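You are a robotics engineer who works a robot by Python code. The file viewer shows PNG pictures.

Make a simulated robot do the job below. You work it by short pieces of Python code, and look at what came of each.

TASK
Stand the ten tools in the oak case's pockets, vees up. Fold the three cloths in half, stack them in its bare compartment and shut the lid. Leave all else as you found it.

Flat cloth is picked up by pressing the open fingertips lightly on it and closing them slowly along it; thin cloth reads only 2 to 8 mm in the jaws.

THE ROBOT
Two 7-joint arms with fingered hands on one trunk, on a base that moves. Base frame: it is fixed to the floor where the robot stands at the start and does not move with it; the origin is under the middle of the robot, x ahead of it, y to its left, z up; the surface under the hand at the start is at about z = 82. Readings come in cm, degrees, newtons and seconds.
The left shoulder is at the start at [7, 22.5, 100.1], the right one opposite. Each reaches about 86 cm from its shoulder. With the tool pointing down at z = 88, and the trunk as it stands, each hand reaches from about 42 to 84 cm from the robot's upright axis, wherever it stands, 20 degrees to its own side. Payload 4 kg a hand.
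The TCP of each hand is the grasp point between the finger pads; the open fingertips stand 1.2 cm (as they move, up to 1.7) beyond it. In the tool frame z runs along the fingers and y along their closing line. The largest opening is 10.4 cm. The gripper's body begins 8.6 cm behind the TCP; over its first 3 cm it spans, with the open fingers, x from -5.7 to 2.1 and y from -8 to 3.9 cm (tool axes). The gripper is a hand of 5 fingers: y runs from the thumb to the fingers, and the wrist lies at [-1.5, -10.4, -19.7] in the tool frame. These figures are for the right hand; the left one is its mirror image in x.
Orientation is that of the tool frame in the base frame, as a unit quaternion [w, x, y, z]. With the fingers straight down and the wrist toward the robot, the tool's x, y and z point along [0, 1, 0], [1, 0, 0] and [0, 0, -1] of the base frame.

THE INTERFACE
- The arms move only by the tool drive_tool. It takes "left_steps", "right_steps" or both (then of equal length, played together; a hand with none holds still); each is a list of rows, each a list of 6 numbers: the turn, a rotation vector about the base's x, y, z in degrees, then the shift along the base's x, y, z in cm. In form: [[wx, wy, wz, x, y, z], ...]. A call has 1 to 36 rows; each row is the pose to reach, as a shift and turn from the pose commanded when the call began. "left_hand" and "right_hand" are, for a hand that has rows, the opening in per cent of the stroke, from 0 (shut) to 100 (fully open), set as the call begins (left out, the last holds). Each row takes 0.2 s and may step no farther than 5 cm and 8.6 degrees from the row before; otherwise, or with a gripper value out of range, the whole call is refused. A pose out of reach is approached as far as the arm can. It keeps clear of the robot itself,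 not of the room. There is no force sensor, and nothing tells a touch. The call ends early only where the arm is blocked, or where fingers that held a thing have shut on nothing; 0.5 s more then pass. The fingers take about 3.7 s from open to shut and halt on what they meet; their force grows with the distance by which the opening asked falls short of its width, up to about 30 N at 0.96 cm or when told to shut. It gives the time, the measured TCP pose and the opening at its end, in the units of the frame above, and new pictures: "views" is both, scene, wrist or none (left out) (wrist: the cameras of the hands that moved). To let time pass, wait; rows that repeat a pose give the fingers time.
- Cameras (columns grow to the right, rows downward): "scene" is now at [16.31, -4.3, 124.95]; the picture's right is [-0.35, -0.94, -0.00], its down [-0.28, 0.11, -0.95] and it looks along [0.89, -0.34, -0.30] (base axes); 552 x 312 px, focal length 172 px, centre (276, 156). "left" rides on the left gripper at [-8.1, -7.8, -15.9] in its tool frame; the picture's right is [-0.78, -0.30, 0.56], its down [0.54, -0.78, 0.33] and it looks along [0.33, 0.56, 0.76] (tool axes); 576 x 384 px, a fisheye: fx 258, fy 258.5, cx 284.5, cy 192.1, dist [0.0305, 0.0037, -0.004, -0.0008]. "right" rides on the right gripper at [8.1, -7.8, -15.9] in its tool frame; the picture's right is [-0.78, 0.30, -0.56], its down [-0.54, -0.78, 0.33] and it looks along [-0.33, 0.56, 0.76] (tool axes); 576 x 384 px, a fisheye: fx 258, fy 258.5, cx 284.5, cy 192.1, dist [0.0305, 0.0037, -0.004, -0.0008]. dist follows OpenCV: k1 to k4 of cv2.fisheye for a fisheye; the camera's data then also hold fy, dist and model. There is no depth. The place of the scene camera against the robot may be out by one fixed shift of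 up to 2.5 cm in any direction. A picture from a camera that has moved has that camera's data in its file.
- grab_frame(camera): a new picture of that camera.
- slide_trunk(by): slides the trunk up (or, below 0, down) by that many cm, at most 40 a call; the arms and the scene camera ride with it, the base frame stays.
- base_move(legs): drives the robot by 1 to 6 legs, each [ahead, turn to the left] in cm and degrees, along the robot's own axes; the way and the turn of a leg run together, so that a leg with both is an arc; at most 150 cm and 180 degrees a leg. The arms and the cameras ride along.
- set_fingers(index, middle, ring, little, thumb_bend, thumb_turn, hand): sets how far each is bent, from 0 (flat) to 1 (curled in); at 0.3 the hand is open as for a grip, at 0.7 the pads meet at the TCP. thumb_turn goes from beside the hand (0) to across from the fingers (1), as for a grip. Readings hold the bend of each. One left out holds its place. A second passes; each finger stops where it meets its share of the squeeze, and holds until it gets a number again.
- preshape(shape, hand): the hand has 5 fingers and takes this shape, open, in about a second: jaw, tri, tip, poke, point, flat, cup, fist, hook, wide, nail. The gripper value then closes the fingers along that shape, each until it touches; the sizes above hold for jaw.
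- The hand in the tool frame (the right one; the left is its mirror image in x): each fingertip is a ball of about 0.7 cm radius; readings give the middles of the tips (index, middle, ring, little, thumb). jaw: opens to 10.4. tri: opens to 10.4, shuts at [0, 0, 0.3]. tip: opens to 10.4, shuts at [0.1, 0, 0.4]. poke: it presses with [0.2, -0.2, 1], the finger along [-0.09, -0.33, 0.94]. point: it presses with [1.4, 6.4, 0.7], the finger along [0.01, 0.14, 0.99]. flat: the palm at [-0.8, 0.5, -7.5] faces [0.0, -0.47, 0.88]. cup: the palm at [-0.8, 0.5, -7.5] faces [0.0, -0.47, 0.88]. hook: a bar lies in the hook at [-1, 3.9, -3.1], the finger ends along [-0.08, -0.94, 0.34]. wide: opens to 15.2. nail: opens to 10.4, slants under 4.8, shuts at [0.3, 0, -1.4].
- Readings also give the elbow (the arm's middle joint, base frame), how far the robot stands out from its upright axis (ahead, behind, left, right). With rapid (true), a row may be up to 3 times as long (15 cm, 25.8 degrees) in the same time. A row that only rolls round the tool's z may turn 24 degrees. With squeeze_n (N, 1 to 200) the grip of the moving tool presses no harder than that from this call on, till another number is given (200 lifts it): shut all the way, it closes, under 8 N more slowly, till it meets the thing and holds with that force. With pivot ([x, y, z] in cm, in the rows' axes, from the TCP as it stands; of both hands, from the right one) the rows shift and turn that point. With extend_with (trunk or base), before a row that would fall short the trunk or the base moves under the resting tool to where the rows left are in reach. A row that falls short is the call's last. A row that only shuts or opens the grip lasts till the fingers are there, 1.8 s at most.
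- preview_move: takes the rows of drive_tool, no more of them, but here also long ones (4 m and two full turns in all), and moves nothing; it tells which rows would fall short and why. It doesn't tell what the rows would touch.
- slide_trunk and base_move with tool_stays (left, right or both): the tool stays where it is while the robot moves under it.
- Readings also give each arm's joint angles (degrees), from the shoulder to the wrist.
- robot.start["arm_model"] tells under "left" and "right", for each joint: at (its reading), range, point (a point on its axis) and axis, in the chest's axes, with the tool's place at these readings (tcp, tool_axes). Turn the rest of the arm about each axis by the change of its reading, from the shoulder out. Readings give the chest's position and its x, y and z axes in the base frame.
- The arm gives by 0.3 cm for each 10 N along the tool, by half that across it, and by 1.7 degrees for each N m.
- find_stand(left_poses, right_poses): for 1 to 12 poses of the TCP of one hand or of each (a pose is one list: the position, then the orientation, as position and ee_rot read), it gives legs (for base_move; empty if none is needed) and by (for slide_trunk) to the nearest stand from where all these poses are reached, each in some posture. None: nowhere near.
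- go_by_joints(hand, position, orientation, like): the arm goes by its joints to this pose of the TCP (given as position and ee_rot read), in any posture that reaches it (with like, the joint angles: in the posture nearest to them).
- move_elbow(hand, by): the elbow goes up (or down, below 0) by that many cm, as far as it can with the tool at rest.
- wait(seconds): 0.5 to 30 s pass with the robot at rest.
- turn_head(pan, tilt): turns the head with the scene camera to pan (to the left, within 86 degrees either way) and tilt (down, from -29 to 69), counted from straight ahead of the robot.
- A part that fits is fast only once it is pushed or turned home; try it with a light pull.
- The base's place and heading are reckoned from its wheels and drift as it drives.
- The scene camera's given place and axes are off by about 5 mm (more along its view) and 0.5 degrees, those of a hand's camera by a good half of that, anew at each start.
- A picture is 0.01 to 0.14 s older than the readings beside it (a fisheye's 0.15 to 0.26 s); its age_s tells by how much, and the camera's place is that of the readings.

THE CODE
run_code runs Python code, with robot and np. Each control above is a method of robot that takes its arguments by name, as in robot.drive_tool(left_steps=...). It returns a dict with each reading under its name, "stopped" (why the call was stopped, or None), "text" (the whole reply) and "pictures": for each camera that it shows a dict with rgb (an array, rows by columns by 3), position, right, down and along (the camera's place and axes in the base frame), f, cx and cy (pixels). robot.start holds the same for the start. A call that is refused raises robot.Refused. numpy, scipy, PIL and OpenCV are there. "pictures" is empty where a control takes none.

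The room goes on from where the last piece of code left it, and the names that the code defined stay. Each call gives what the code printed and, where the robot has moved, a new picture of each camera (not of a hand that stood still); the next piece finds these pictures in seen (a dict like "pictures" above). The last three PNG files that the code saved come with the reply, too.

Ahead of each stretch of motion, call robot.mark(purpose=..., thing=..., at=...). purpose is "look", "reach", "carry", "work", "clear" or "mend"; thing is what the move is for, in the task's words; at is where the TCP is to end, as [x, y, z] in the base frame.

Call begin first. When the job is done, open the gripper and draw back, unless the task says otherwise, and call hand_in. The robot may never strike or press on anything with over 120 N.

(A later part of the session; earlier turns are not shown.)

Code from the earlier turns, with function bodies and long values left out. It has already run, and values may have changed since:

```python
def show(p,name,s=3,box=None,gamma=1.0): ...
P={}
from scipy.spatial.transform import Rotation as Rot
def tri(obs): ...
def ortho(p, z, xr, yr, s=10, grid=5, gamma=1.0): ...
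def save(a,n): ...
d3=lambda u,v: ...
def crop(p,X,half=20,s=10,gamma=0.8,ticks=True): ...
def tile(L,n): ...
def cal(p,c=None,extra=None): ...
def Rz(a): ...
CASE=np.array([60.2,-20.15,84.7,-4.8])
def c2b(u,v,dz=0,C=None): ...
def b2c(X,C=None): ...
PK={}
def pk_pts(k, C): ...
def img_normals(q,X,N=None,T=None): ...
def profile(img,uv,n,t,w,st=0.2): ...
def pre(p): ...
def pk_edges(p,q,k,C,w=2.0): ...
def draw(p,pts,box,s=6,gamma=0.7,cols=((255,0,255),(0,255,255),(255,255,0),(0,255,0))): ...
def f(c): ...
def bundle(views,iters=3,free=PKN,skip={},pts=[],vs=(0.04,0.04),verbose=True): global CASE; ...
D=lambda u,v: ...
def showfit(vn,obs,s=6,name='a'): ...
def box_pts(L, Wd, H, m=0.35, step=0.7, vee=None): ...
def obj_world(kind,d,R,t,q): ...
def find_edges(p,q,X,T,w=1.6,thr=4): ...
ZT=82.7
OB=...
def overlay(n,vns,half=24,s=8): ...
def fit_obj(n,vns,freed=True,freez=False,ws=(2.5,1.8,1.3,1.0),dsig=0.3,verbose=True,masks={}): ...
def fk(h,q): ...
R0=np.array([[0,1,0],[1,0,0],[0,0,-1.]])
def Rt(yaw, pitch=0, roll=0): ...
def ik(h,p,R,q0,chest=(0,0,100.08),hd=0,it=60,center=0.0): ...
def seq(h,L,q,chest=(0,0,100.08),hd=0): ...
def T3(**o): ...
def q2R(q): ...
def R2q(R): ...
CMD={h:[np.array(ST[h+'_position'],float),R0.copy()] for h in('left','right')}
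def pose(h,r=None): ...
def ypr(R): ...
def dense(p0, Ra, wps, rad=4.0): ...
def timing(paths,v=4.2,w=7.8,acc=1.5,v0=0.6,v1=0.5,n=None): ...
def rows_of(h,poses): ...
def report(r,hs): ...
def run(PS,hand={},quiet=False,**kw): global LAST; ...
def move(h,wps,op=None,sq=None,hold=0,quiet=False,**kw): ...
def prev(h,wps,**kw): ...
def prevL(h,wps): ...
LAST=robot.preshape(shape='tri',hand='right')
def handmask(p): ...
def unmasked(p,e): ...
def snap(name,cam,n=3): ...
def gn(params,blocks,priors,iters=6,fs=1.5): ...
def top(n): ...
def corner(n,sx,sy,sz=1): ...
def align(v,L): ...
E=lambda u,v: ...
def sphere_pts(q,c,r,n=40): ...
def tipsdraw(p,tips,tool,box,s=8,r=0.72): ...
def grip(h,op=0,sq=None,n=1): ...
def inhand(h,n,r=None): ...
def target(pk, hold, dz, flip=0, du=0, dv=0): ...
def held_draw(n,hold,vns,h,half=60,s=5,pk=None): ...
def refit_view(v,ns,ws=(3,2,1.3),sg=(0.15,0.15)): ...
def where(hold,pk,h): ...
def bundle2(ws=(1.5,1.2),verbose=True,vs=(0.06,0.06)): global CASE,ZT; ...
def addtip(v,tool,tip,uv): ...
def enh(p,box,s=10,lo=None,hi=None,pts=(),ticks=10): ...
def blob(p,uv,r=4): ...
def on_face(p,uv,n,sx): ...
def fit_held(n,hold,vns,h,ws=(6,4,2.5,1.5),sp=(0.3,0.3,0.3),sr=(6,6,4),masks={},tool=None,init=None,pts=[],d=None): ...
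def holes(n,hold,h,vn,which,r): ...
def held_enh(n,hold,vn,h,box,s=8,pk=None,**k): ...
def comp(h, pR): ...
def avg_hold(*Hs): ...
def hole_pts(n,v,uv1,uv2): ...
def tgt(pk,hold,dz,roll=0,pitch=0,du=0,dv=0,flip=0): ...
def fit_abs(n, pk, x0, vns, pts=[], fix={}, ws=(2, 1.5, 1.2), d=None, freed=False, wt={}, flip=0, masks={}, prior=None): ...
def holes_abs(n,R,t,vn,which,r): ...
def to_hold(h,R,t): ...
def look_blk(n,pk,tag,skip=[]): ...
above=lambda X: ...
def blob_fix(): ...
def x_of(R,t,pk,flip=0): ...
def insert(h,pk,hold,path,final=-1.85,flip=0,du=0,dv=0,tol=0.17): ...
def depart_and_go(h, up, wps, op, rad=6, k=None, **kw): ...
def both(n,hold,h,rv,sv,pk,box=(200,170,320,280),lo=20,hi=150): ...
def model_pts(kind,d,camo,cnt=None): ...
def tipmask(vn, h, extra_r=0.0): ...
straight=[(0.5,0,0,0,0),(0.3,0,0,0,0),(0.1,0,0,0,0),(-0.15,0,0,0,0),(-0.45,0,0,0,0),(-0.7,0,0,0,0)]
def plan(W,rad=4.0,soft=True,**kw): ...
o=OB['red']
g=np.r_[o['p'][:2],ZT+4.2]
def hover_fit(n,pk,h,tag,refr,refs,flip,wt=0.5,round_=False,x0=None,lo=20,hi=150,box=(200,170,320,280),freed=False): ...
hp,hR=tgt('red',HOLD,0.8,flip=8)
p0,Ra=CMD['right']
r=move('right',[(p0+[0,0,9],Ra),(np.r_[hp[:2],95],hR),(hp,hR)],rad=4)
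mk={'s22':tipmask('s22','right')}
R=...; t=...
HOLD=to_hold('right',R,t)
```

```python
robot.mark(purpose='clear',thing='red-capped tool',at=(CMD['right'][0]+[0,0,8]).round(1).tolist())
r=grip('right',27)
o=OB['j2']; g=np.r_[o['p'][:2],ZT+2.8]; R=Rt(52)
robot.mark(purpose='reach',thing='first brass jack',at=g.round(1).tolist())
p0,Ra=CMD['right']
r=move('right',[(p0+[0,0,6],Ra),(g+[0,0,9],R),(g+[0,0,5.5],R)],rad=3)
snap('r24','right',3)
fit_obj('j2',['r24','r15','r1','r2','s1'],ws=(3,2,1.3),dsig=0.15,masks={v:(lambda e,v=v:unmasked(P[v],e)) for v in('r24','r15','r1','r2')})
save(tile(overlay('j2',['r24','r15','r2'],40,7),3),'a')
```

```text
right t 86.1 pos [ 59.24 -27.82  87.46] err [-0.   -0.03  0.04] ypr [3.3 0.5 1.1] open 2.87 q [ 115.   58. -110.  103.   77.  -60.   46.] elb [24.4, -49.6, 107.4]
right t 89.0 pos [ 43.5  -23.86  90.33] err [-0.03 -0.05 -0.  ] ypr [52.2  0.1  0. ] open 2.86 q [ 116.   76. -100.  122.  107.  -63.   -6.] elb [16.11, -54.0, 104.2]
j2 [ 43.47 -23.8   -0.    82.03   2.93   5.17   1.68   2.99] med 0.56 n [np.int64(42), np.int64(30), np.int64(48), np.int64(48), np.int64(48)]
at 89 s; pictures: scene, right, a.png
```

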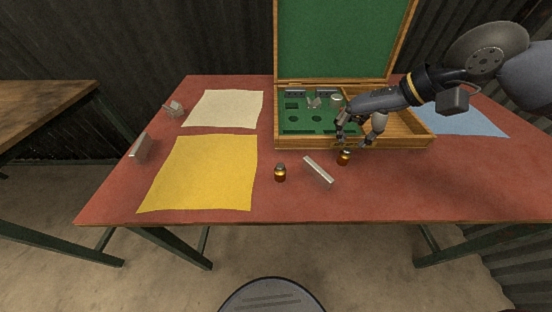

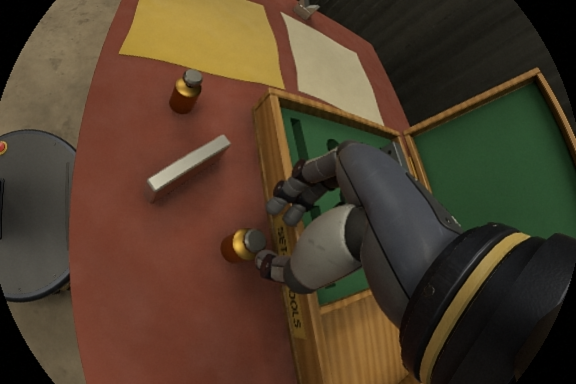

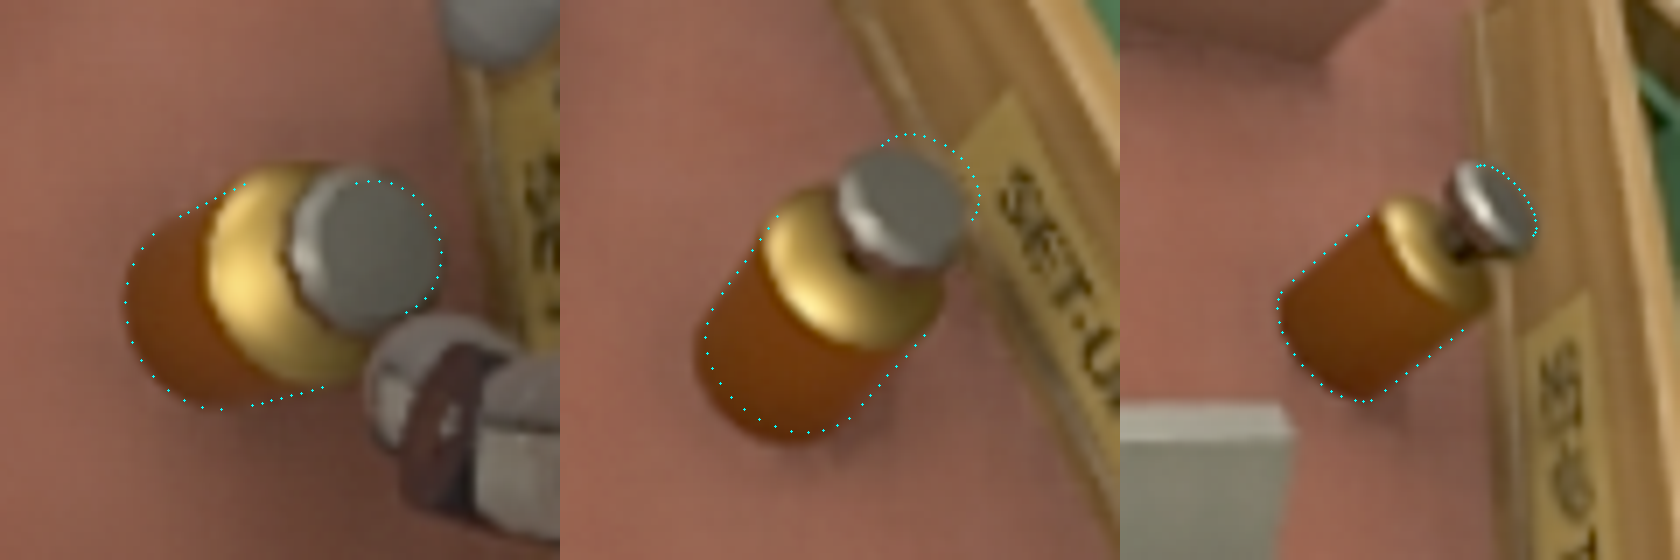

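```python
for n in('j1','j2'): OB[n]['d']=[2.97,5.15,2.0,3.2]
o=OB['j2']; g=np.r_[o['p'][:2],ZT+2.9]; R=Rt(52)
move('right',[comp('right',(g,R))],op=45,v=1.5,acc=0.6,v0=0.3)
r=grip('right',0,sq=10); print(r['right_fingertips'])
t,R=pose('right'); HOLD=(np.array([0,0,t[2]-ZT]),R0.T@np.eye(3))
hp,hR=tgt('jR',HOLD,0.8,flip=15)
robot.mark(purpose='carry',thing='first brass jack',at=tgt('jR',HOLD,-1.7,flip=15)[0].round(1).tolist())
p0,Ra=CMD['right']
r=move('right',[(p0+[0,0,8],Ra),(np.r_[hp[:2],93],hR),(hp,hR)],rad=3); print(r['right_fingertips'])
HOLD=hover_fit('j2','jR','right','25',['vL','jL','pL','pR'],['vL','jL'],15,round_=True)
```

```text
right t 90.6 pos [ 43.5  -23.76  84.95] err [ 0.   -0.01  0.02] ypr [51.8 -0.   0. ] open 4.59 q [ 113.   77. -107.  125.  101.  -55.   -6.] elb [15.7, -54.2, 103.2]
right t 92.3 pos [ 43.49 -23.75  84.96] err [-0.01 -0.    0.03] ypr [51.8 -0.   0.1] open 2.3 q [ 113.   77. -107.  125.  101.  -55.   -6.] elb [15.7, -54.3, 103.2]
[[0.95, 1.7, 0.41], [-0.9, 1.8, 0.35], [-2.51, -0.7, -5.94], [-3.64, -0.83, -6.44], [-0.01, -2.06, 0.23]]
right t 94.9 pos [ 59.86 -20.33  88.64] err [-0.01  0.02 -0.  ] ypr [10.6 -0.1 -0.2] open 2.19 q [ 116.   48. -110.  101.   80.  -60.   47.] elb [28.3, -46.0, 109.6]
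[[1.04, 1.56, 0.32], [-0.9, 1.63, 0.48], [-2.45, -0.39, -6.65], [-3.72, -0.5, -6.95], [-0.01, -1.99, 0.3]]
r25 extra [ 0.1  -0.02 -0.14  0.02  0.   -0.05] n 88 med 0.22
s25 extra [-0.04  0.07 -0.04  0.04  0.04 -0.  ] n 40 med 0.29
u,v,dz [ 0.53 -0.32 -0.43] r,p,y [-0.7 -1.2  0. ] d [2.97 5.15 2.   3.2 ] cost 11.5 []
u,v,dz [ 0.57 -0.34 -0.44] r,p,y [-2.1 -3.4  0. ] d [2.97 5.15 2.   3.2 ] cost 6.4 []
at 95 s; pictures: scene, right, a.png
```

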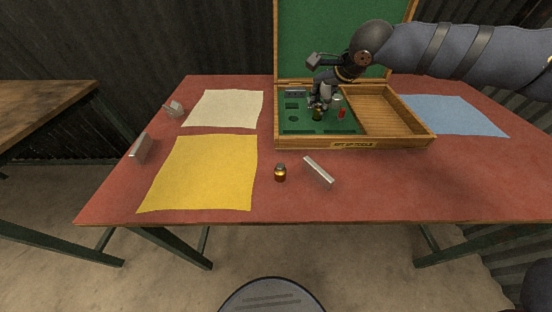

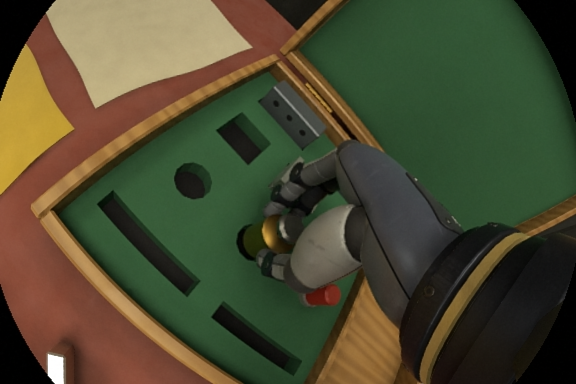

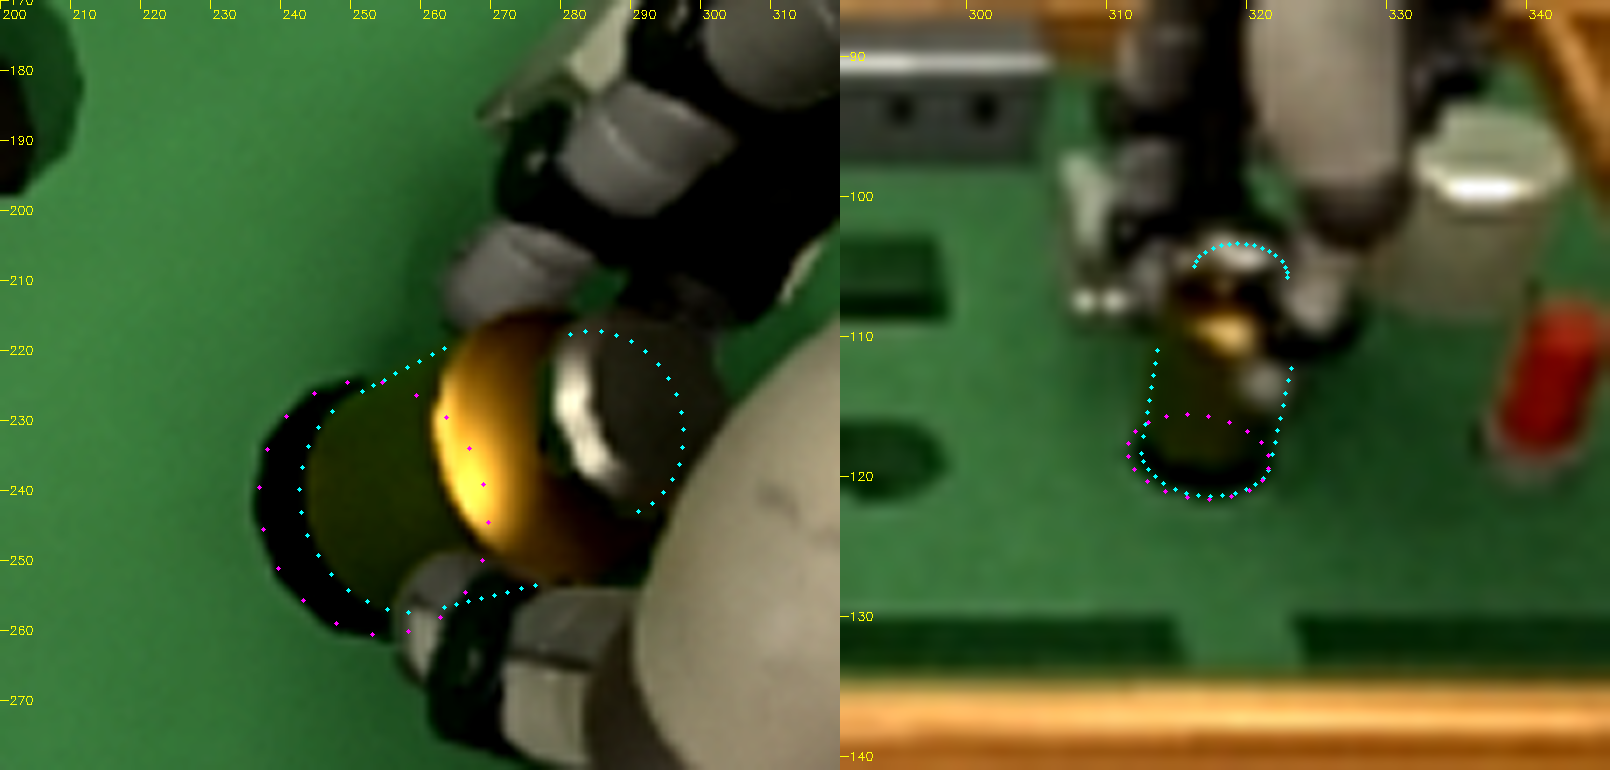

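```python
_fe=find_edges
def find_edges(p,q,X,T,w=1.6,thr=4):
    if p['cam']=='scene': w=min(w,1.2)
    return _fe(p,q,X,T,w,thr)
mk={'s25':tipmask('s25','right')}
R,t=fit_abs('j2','jR',[0.1,0,.7,0,0,0],['r25','s25'],pts=[('r25',np.array([0,0,5.15]),np.array([292.0,227.5]))],ws=(3,2,1.3),masks=mk,wt={'s25':0.5},fix={5:0},prior=[.3,.3,.1,5,5,4])
HOLD=to_hold('right',R,t); both('j2',HOLD,'right','r25','s25','jR',lo=5,hi=80)
```

```text
u,v,dz [ 0.01 -0.15  0.67] r,p,y [-2.  -0.2  0. ] d [2.97 5.15 2.   3.2 ] cost 8.4 [[0.0, 0.1]]
at 95 s; pictures: a.png
```

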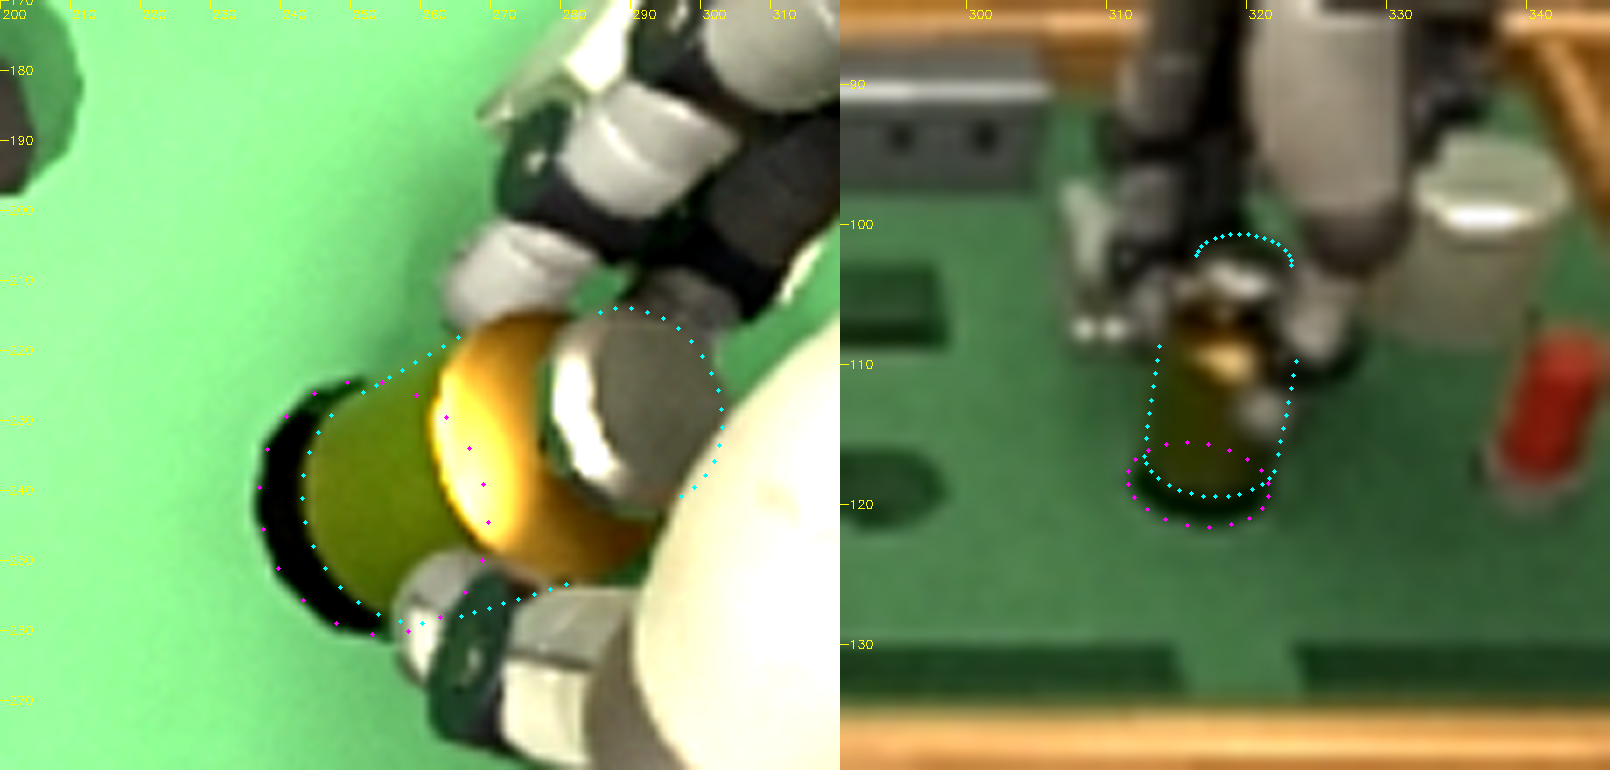

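```python
R=Rz(CASE[3])@Rot.from_euler('xy',[-1.3,0],degrees=True).as_matrix(); t=c2b(PK['jR'][0]+0.0,PK['jR'][1]-0.13,0.69); HOLD=to_hold('right',R,t)
ok=insert('right','jR',HOLD,straight,final=-1.7)
snap('r26','right',1); show(P['r26'],'b',5,box=(190,160,330,300),gamma=0.6)
```

```text
right t 96.5 pos [ 59.92 -20.28  87.22] err [ 0.04  0.01 -0.04] ypr [10.5  0.3  1.3] open 2.15 q [ 114.   49. -110.  102.   79.  -57.   48.] elb [28.3, -46.3, 108.7]
right t 97.5 pos [ 59.86 -20.31  86.24] err [-0.02 -0.02 -0.02] ypr [10.4  0.3  1.3] open 2.15 q [ 113.   50. -110.  102.   77.  -57.   49.] elb [28.3, -46.39, 108.3]
end err -0.01
at 98 s; pictures: scene, right, b.png
```

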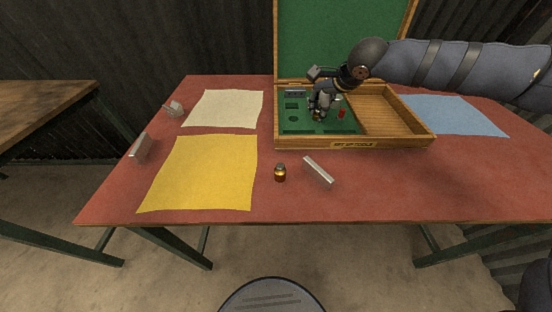

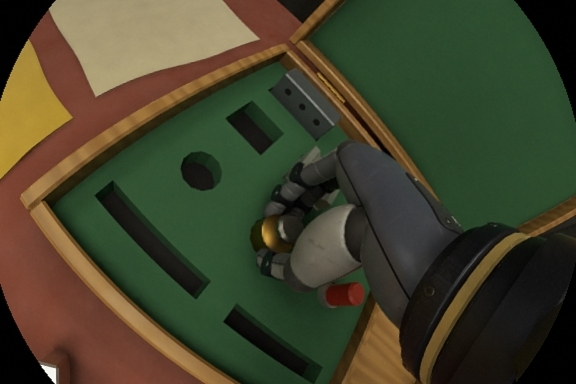

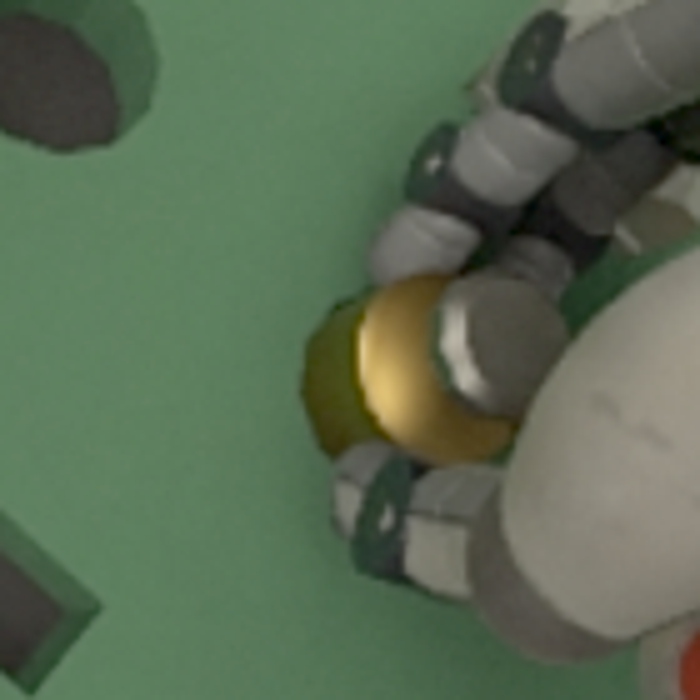

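```python
robot.mark(purpose='clear',thing='first brass jack',at=(CMD['right'][0]+[0,0,8]).round(1).tolist())
p0,Ra=CMD['right']; r=run({'right':[(p0+[0,0,0.1],Ra)]*3},{'right':35})
o=OB['parR']; g=np.r_[o['p'][:2],ZT+3.0]; R=Rt(o['p'][2])
robot.mark(purpose='reach',thing='first parallel',at=g.round(1).tolist())
p0,Ra=CMD['right']; W=[(p0+[0,0,7],Ra),(g+[0,0,8],R),(g,R)]
q=seq('right',[('x',g,o['p'][2])],LAST['right_joint angles'])
prev('right',W,rad=3)
```

```text
right t 98.6 pos [ 59.84 -20.29  86.37] err [-0.04 -0.    0.01] ypr [10.5  0.3  1.3] open 3.4 q [ 113.   50. -110.  102.   78.  -57.   49.] elb [28.3, -46.39, 108.3]
right x [ 130.   25. -119.  131.   96.  -93.  153.] err 0.0 elbow [ 31. -35. 119.]
16 every row is in reach
right fingertips at the last pose, as now bent (base frame): [[41.4, -17.2, 84.6], [40.0, -18.1, 84.6], [36.9, -16.3, 91.1], [35.9, -16.9, 91.7], [38.0, -13.2, 84.7]]
at 99 s; pictures: scene, right
```

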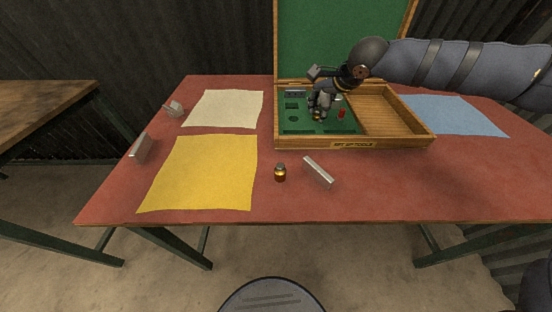

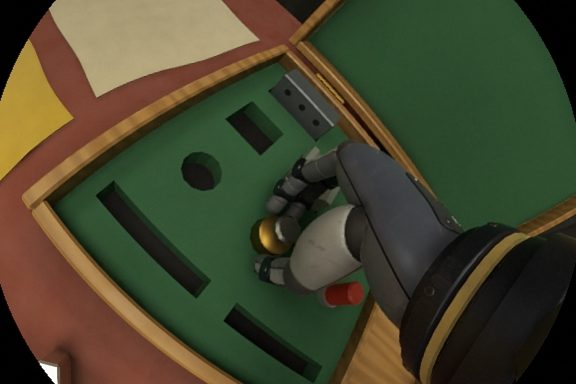

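```python
r=move('right',W,rad=3)
snap('r27','right',3)
OB['parR']['d']=[1.4,9.4,3.67]; OB['parL']['d']=[1.4,9.4,3.67]
fit_obj('parR',['r27'],ws=(3,2,1.3),freed=False,masks={'r27':lambda e:unmasked(P['r27'],e)})
save(tile(overlay('parR',['r27'],70,6),1),'a'); print(inhand('right','parR')[0].round(2))
```

```text
right t 102.1 pos [ 39.37 -15.58  85.03] err [-0.04 -0.04 -0.  ] ypr [-58.9   0.1  -0.1] open 3.53 q [ 128.   26. -118.  131.   95.  -96.  154.] elb [31.4, -35.3, 118.3]
parR [ 39.47 -15.54 -59.12  82.03   1.4    9.4    3.67] med 0.74 n [np.int64(44)]
[0.11 0.02 3.  ]
at 102 s; pictures: scene, right, a.png
```

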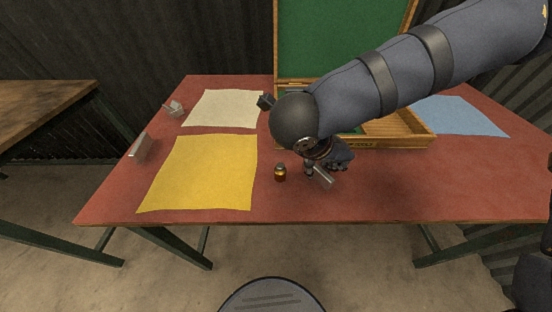

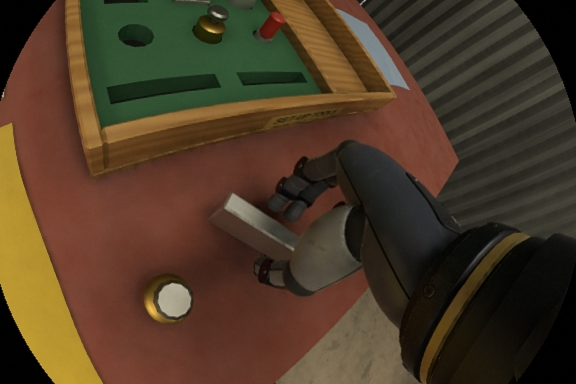

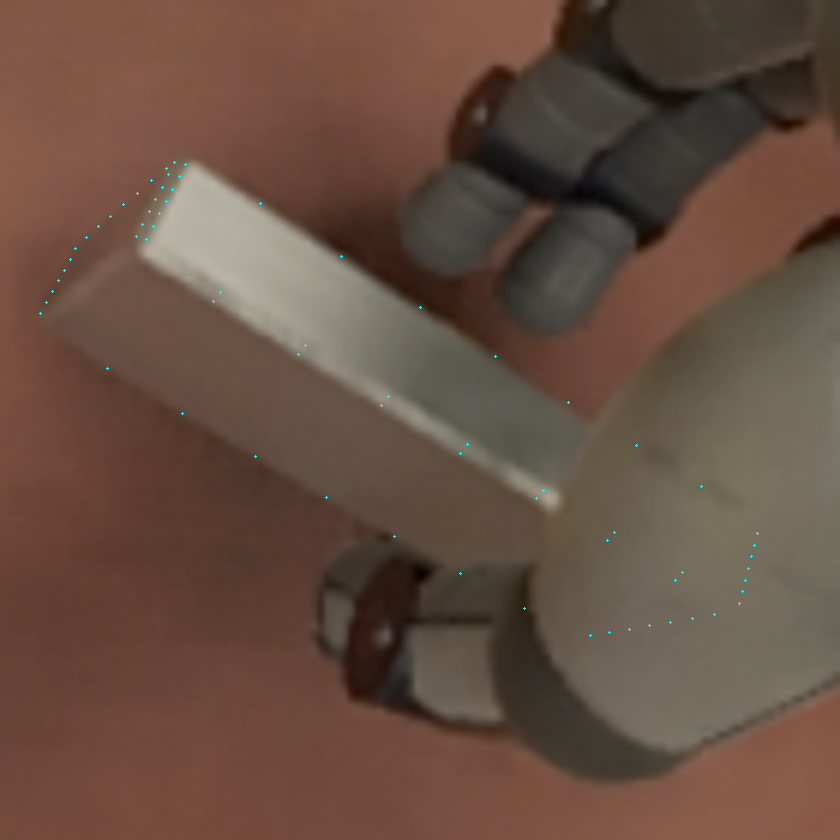

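```python
r=grip('right',0,sq=12); print(r['right_fingertips'])
t,R=pose('right'); HOLD=(np.array([0,0,t[2]-ZT]),R0.T@np.eye(3))
hp,hR=tgt('pR',HOLD,0.8)
robot.mark(purpose='carry',thing='first parallel',at=tgt('pR',HOLD,-1.5)[0].round(1).tolist())
p0,Ra=CMD['right']
r=move('right',[(p0+[0,0,8],Ra),(np.r_[hp[:2],93.5],hR),(hp,hR)],rad=2.5); print(r['right_fingertips'])
HOLD=hover_fit('parR','pR','right','28',['vL','jL','pL'],['vL','jL'],0,box=(185,160,325,270))
```

```text
right t 103.8 pos [ 39.39 -15.6   85.02] err [-0.02 -0.06 -0.01] ypr [-58.9   0.1  -0.1] open 0.89 q [ 128.   26. -118.  131.   95.  -96.  154.] elb [31.4, -35.3, 118.3]
[[0.93, 0.98, 0.51], [-0.83, 1.02, 0.24], [-2.52, -0.7, -6.06], [-3.63, -0.71, -6.64], [0.01, -1.38, 0.29]]
right t 107.1 pos [ 52.89 -25.67  88.65] err [-0.02 -0.06 -0.05] ypr [-4.8 -0.2 -0.1] open 0.8 q [ 127.   59. -118.  118.   74.  -68.   66.] elb [22.4, -49.9, 110.4]
[[0.92, 0.92, 0.34], [-0.93, 0.93, 0.41], [-2.52, -0.47, -6.53], [-3.65, -0.49, -7.02], [-0.13, -1.4, 0.3]]
r28 extra [ 0.01 -0.04 -0.08  0.01  0.05 -0.01] n 64 med 0.22
s28 extra [-0.05  0.07 -0.04  0.05  0.04 -0.01] n 40 med 0.29
u,v,dz [-0.21 -0.06  0.56] r,p,y [1.  1.2 0.7] d [1.4  9.4  3.67] cost 31.9 []
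u,v,dz [-0.22 -0.07  0.55] r,p,y [1.  1.6 0.6] d [1.4  9.4  3.67] cost 29.9 []
at 107 s; pictures: scene, right, a.png
```

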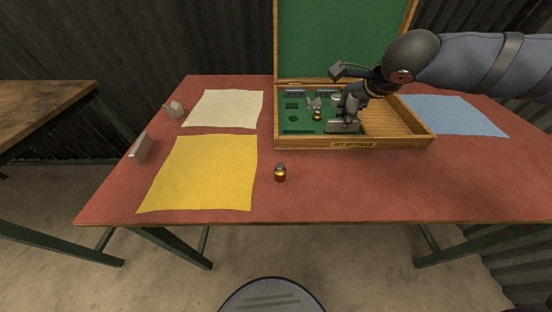

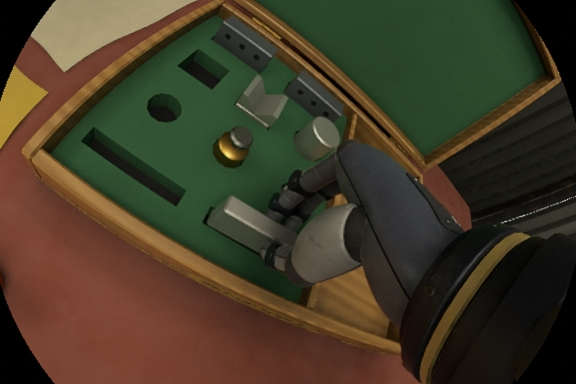

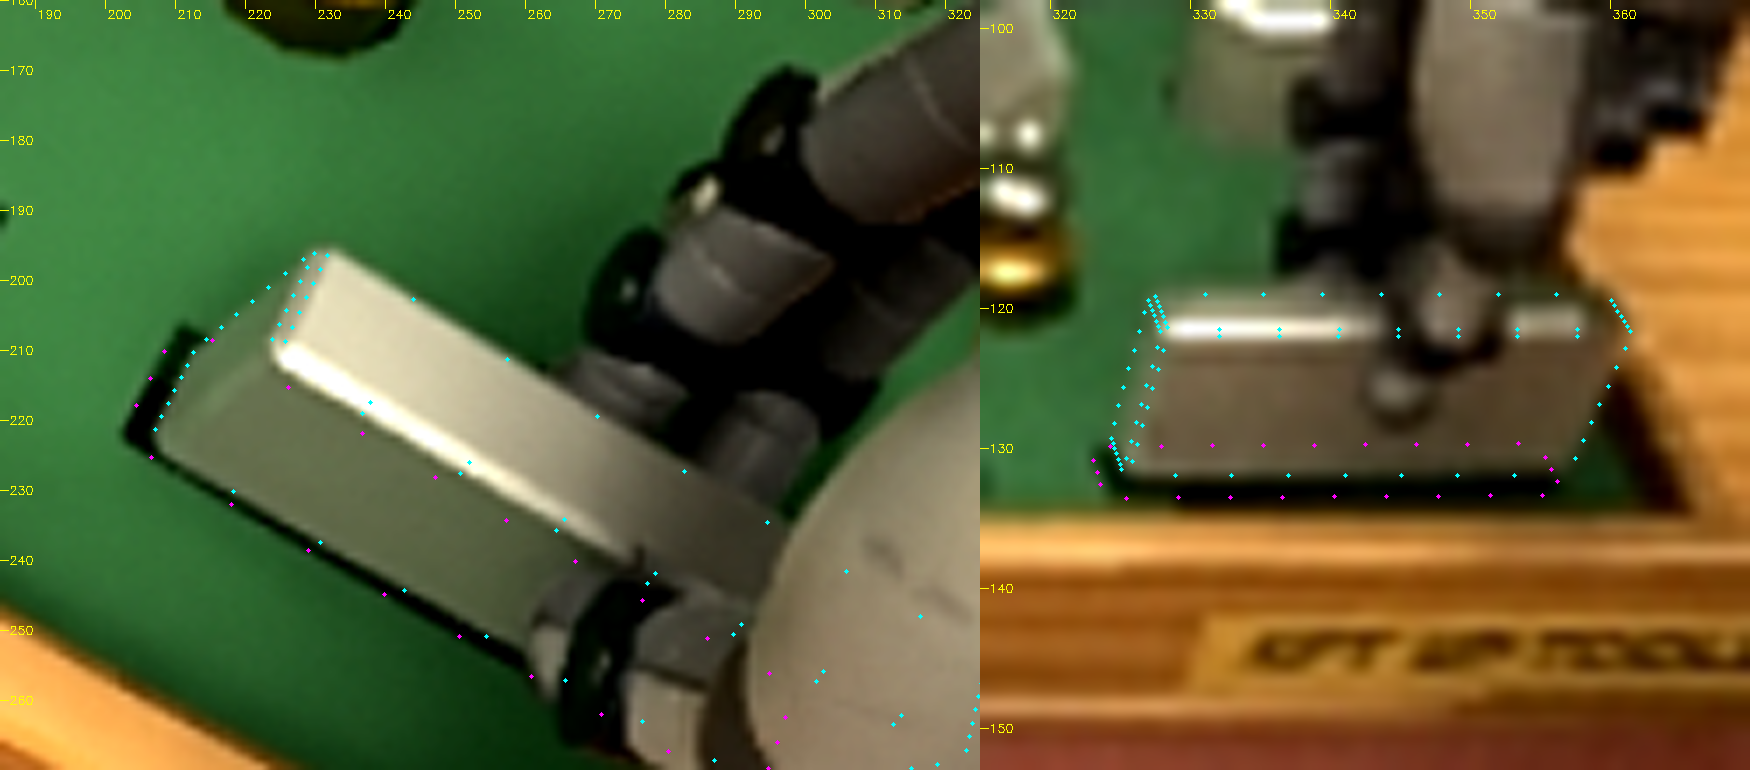

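```python
dip=[(0.6,-1.5,0,0,-0.08),(0.48,-3.5,0,0,-0.11),(0.25,-3.5,0,0,-0.11),(0.0,-3.5,0,0,-0.08),(-0.2,-3.5,0,0,0.04),(-0.42,-2.7,0,0,0.04),(-0.7,-1.2,0,0,0.02),(-0.95,0,0,0,0)]
ok=insert('right','pR',HOLD,dip,final=-1.5)
snap('r29','right',1); show(P['r29'],'b',5,box=(180,160,330,300),gamma=0.6)
```

```text
right t 109.1 pos [ 53.04 -25.5   87.15] err [-0.01  0.01 -0.06] ypr [-5.2  1.3 -1.1] open 0.8 q [ 126.   58. -120.  120.   69.  -67.   70.] elb [22.8, -49.8, 110.2]
right t 110.2 pos [ 53.02 -25.51  86.62] err [-0.03 -0.   -0.04] ypr [-5.3  1.3 -1.1] open 0.81 q [ 125.   59. -120.  120.   68.  -66.   71.] elb [22.9, -49.8, 110.0]
end err 0.01
at 110 s; pictures: scene, right, b.png
```

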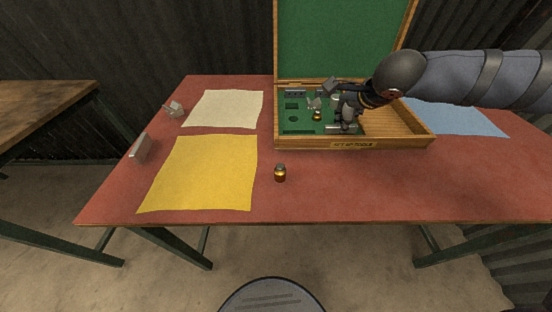

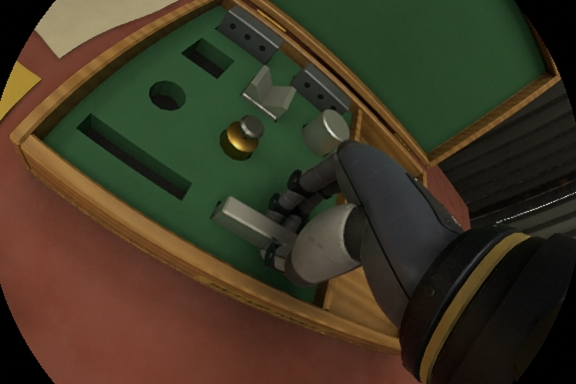

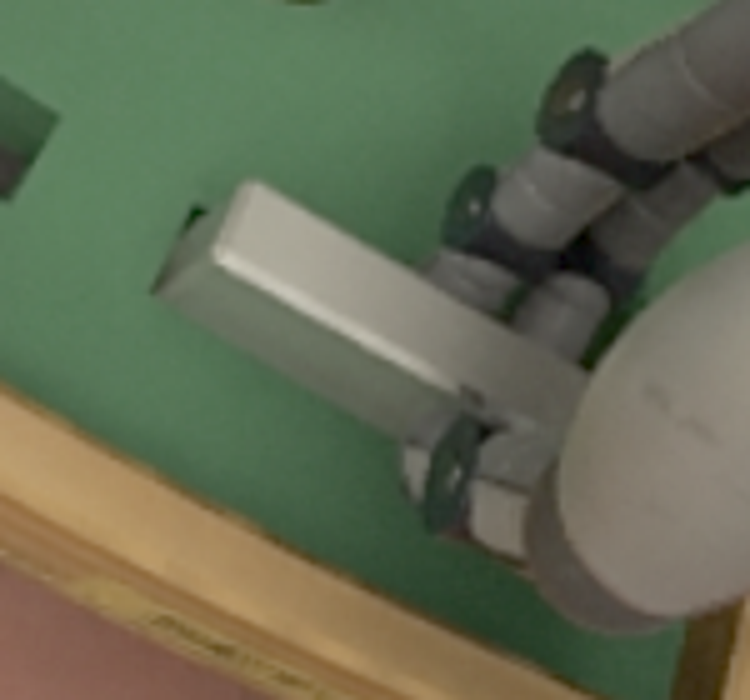

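```python
robot.mark(purpose='clear',thing='first parallel',at=[45,-46,100])
r=grip('right',20)
o=OB['vL']; g=np.r_[o['p'][:2],ZT+2.5]; R=Rt(o['p'][2])
robot.mark(purpose='reach',thing='second vee block',at=g.round(1).tolist())
LAST=robot.preshape(shape='tri',hand='left')
p0,Ra=CMD['right']
PS=plan({'right':[(p0+[0,0,8],Ra),((45,-46,100),Rt(0))],'left':[(g+[0,0,14],R),(g+[0,0,6],R)]},rad=4)
r=run(PS,{'left':60})
snap('l30','left',4)
save(tile(overlay('vL',['l30'],55,7),1),'a')
```

```text
right t 111.7 pos [ 53.04 -25.52  86.69] err [-0.01 -0.01  0.03] ypr [-5.2  1.3 -1.1] open 2.0 q [ 125.   59. -120.  120.   69.  -66.   71.] elb [22.9, -49.8, 110.0]
right t 116.1 pos [ 44.94 -45.97  99.96] err [-0.06  0.03 -0.04] ypr [0.2 0.2 0.1] open 1.97 q [ 142.   87. -107.  105.   90.  -88.   18.] elb [9.7, -55.4, 102.6]
left t 116.1 pos [70.7  28.03 90.52] err [ 0.03  0.04 -0.01] ypr [51.1  0.   0.3] open 6.26 q [ 106.   28. -102.   62. -112.   89.  -97.] elb [36.1, 36.1, 107.99]
at 116 s; pictures: scene, right, left, a.png
```

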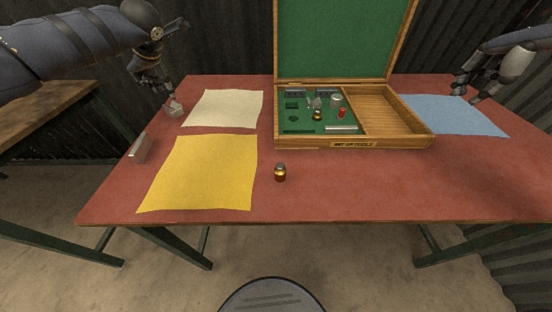

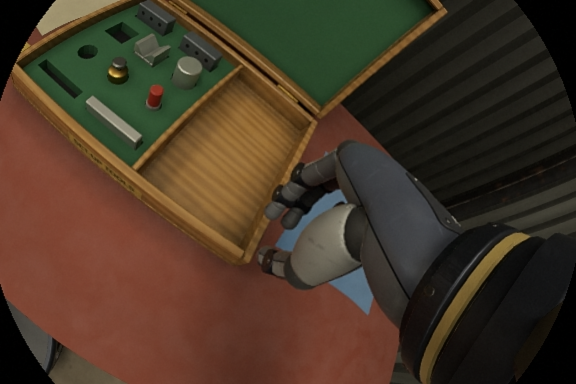

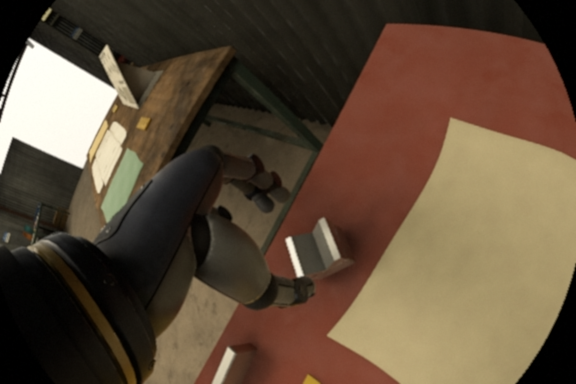

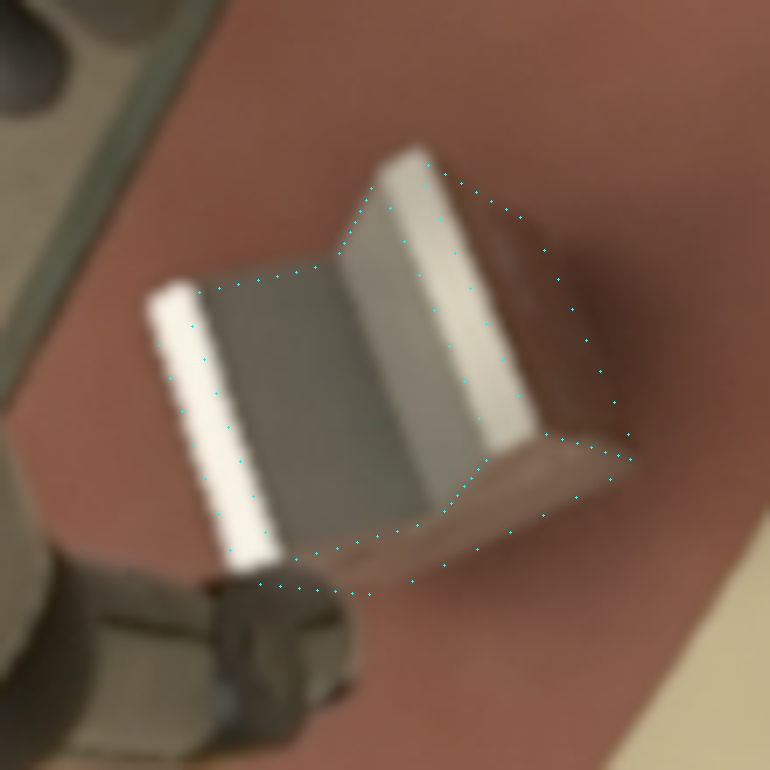

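```python
OB['vL']['d']=[4.0,4.4,4.06,0.63]
fit_obj('vL',['l30'],ws=(3,2,1.3),freed=False,masks={'l30':lambda e:unmasked(P['l30'],e)})
o=OB['vL']; g=np.r_[o['p'][:2],ZT+2.45]; R=Rt(o['p'][2])
move('left',[comp('left',(g+[0,0,3.5],R)),comp('left',(g,R))],v=2)
r=grip('left',0,sq=14); print(r['left_fingertips'])
t,R=pose('left'); HOLD=(np.array([0,0,t[2]-ZT]),R0.T@np.eye(3))
hp,hR=tgt('vL',HOLD,0.85)
robot.mark(purpose='carry',thing='second vee block',at=tgt('vL',HOLD,-1.3)[0].round(1).tolist())
p0,Ra=CMD['left']
r=move('left',[(p0+[0,0,8.5],Ra),(np.r_[hp[:2],93.5],hR),(hp,hR)],rad=3); print(r['left_fingertips'])
snap('r31','right',4)
HOLD=hover_fit('vL','vL','left','31',['jL','pL'],['jL'],0)
```

```text
vL [70.77 28.   50.11 82.03  4.    4.4   4.06  0.63] med 0.89 n [np.int64(83)]
left t 117.8 pos [70.75 27.94 84.43] err [ 0.01 -0.02 -0.06] ypr [50.2 -0.2 -0.4] open 6.26 q [ 101.   30. -103.   66. -115.   84.  -92.] elb [36.2, 37.0, 105.3]
left t 119.7 pos [70.76 28.01 84.45] err [ 0.02  0.05 -0.04] ypr [50.2 -0.1 -0.4] open 3.37 q [ 101.   30. -103.   66. -115.   84.  -92.] elb [36.2, 37.1, 105.3]
[[-0.89, 2.39, 0.37], [0.9, 2.34, 0.43], [2.46, -0.76, -5.97], [3.53, -0.7, -6.6], [-0.01, -2.58, 0.26]]
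left t 123.6 pos [ 67.94 -13.49  88.14] err [ 0.    0.   -0.04] ypr [-4.8 -0.2  0.1] open 3.27 q [ 101.  -13.  -94.   41. -107.   70. -126.] elb [38.1, 13.0, 105.7]
[[-0.87, 2.29, 0.39], [0.9, 2.34, 0.43], [2.49, -0.42, -6.5], [3.76, -0.46, -7.07], [-0.08, -2.56, 0.39]]
l31 extra [-0.02 -0.03  0.06 -0.02 -0.03  0.01] n 24 med 0.3
s31 extra [-0.03  0.05 -0.04  0.05  0.05  0.01] n 20 med 0.28
u,v,dz [-0.06 -0.04  0.67] r,p,y [-1.3  0.7  0.4] d [4.   4.4  4.06 0.63] cost 17.7 []
u,v,dz [-0.07 -0.03  0.67] r,p,y [-1.1  0.8 -0. ] d [4.   4.4  4.06 0.63] cost 14.3 []
at 124 s; pictures: scene, left, a.png
```

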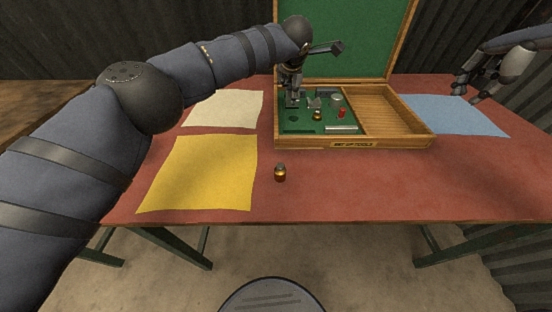

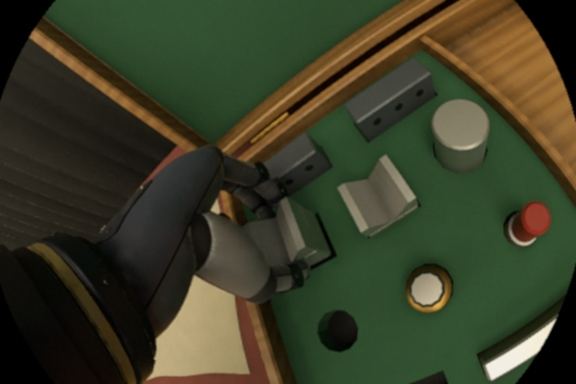

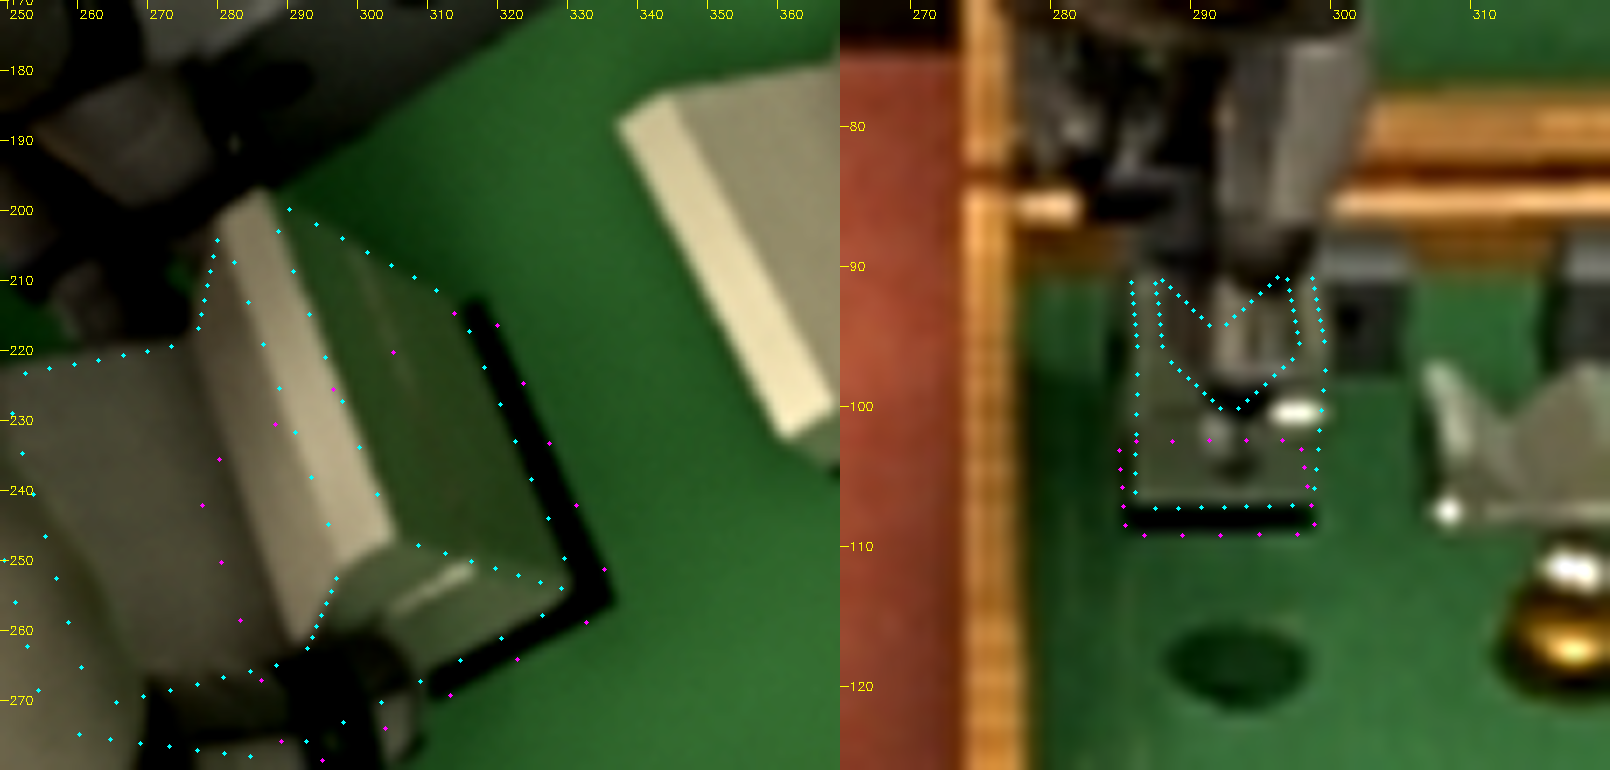

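```python
ok=insert('left','vL',HOLD,[(0.5,0,0,0,0),(0.3,0,0,0,0),(0.1,0,0,0,0),(-0.15,0,0,0,0),(-0.45,0,0,0,0),(-0.7,0,0,0,0)],final=-1.25)
snap('l32','left',1); show(P['l32'],'b',5,box=(240,160,390,300),gamma=0.6)
if ok:
    robot.mark(purpose='clear',thing='second vee block',at=(CMD['left'][0]+[0,0,8]).round(1).tolist())
    p0,Ra=CMD['left']; r=run({'left':[(p0+[0,0,0.2],Ra)]*3},{'left':43})
    snap('l33','left',1); show(P['l33'],'a',5,box=(240,160,390,300),gamma=0.6)
```

```text
left t 126.0 pos [ 67.87 -13.45  86.85] err [-0.1   0.06  0.03] ypr [-4.8  0.6  1.2] open 3.27 q [ 100.  -13.  -96.   43. -109.   70. -124.] elb [38.3, 13.1, 105.3]
left t 127.0 pos [ 67.93 -13.45  86.31] err [-0.04  0.06  0.04] ypr [-4.7  0.6  1.2] open 3.27 q [  99.  -13.  -96.   43. -109.   69. -124.] elb [38.3, 13.1, 105.0]
end err 0.09
left t 128.7 pos [ 67.93 -13.53  86.48] err [-0.04 -0.02  0.01] ypr [-4.7  0.7  1.1] open 4.3 q [  99.  -13.  -96.   42. -109.   69. -124.] elb [38.3, 12.9, 105.0]
at 129 s; pictures: scene, left, b.png, a.png
```

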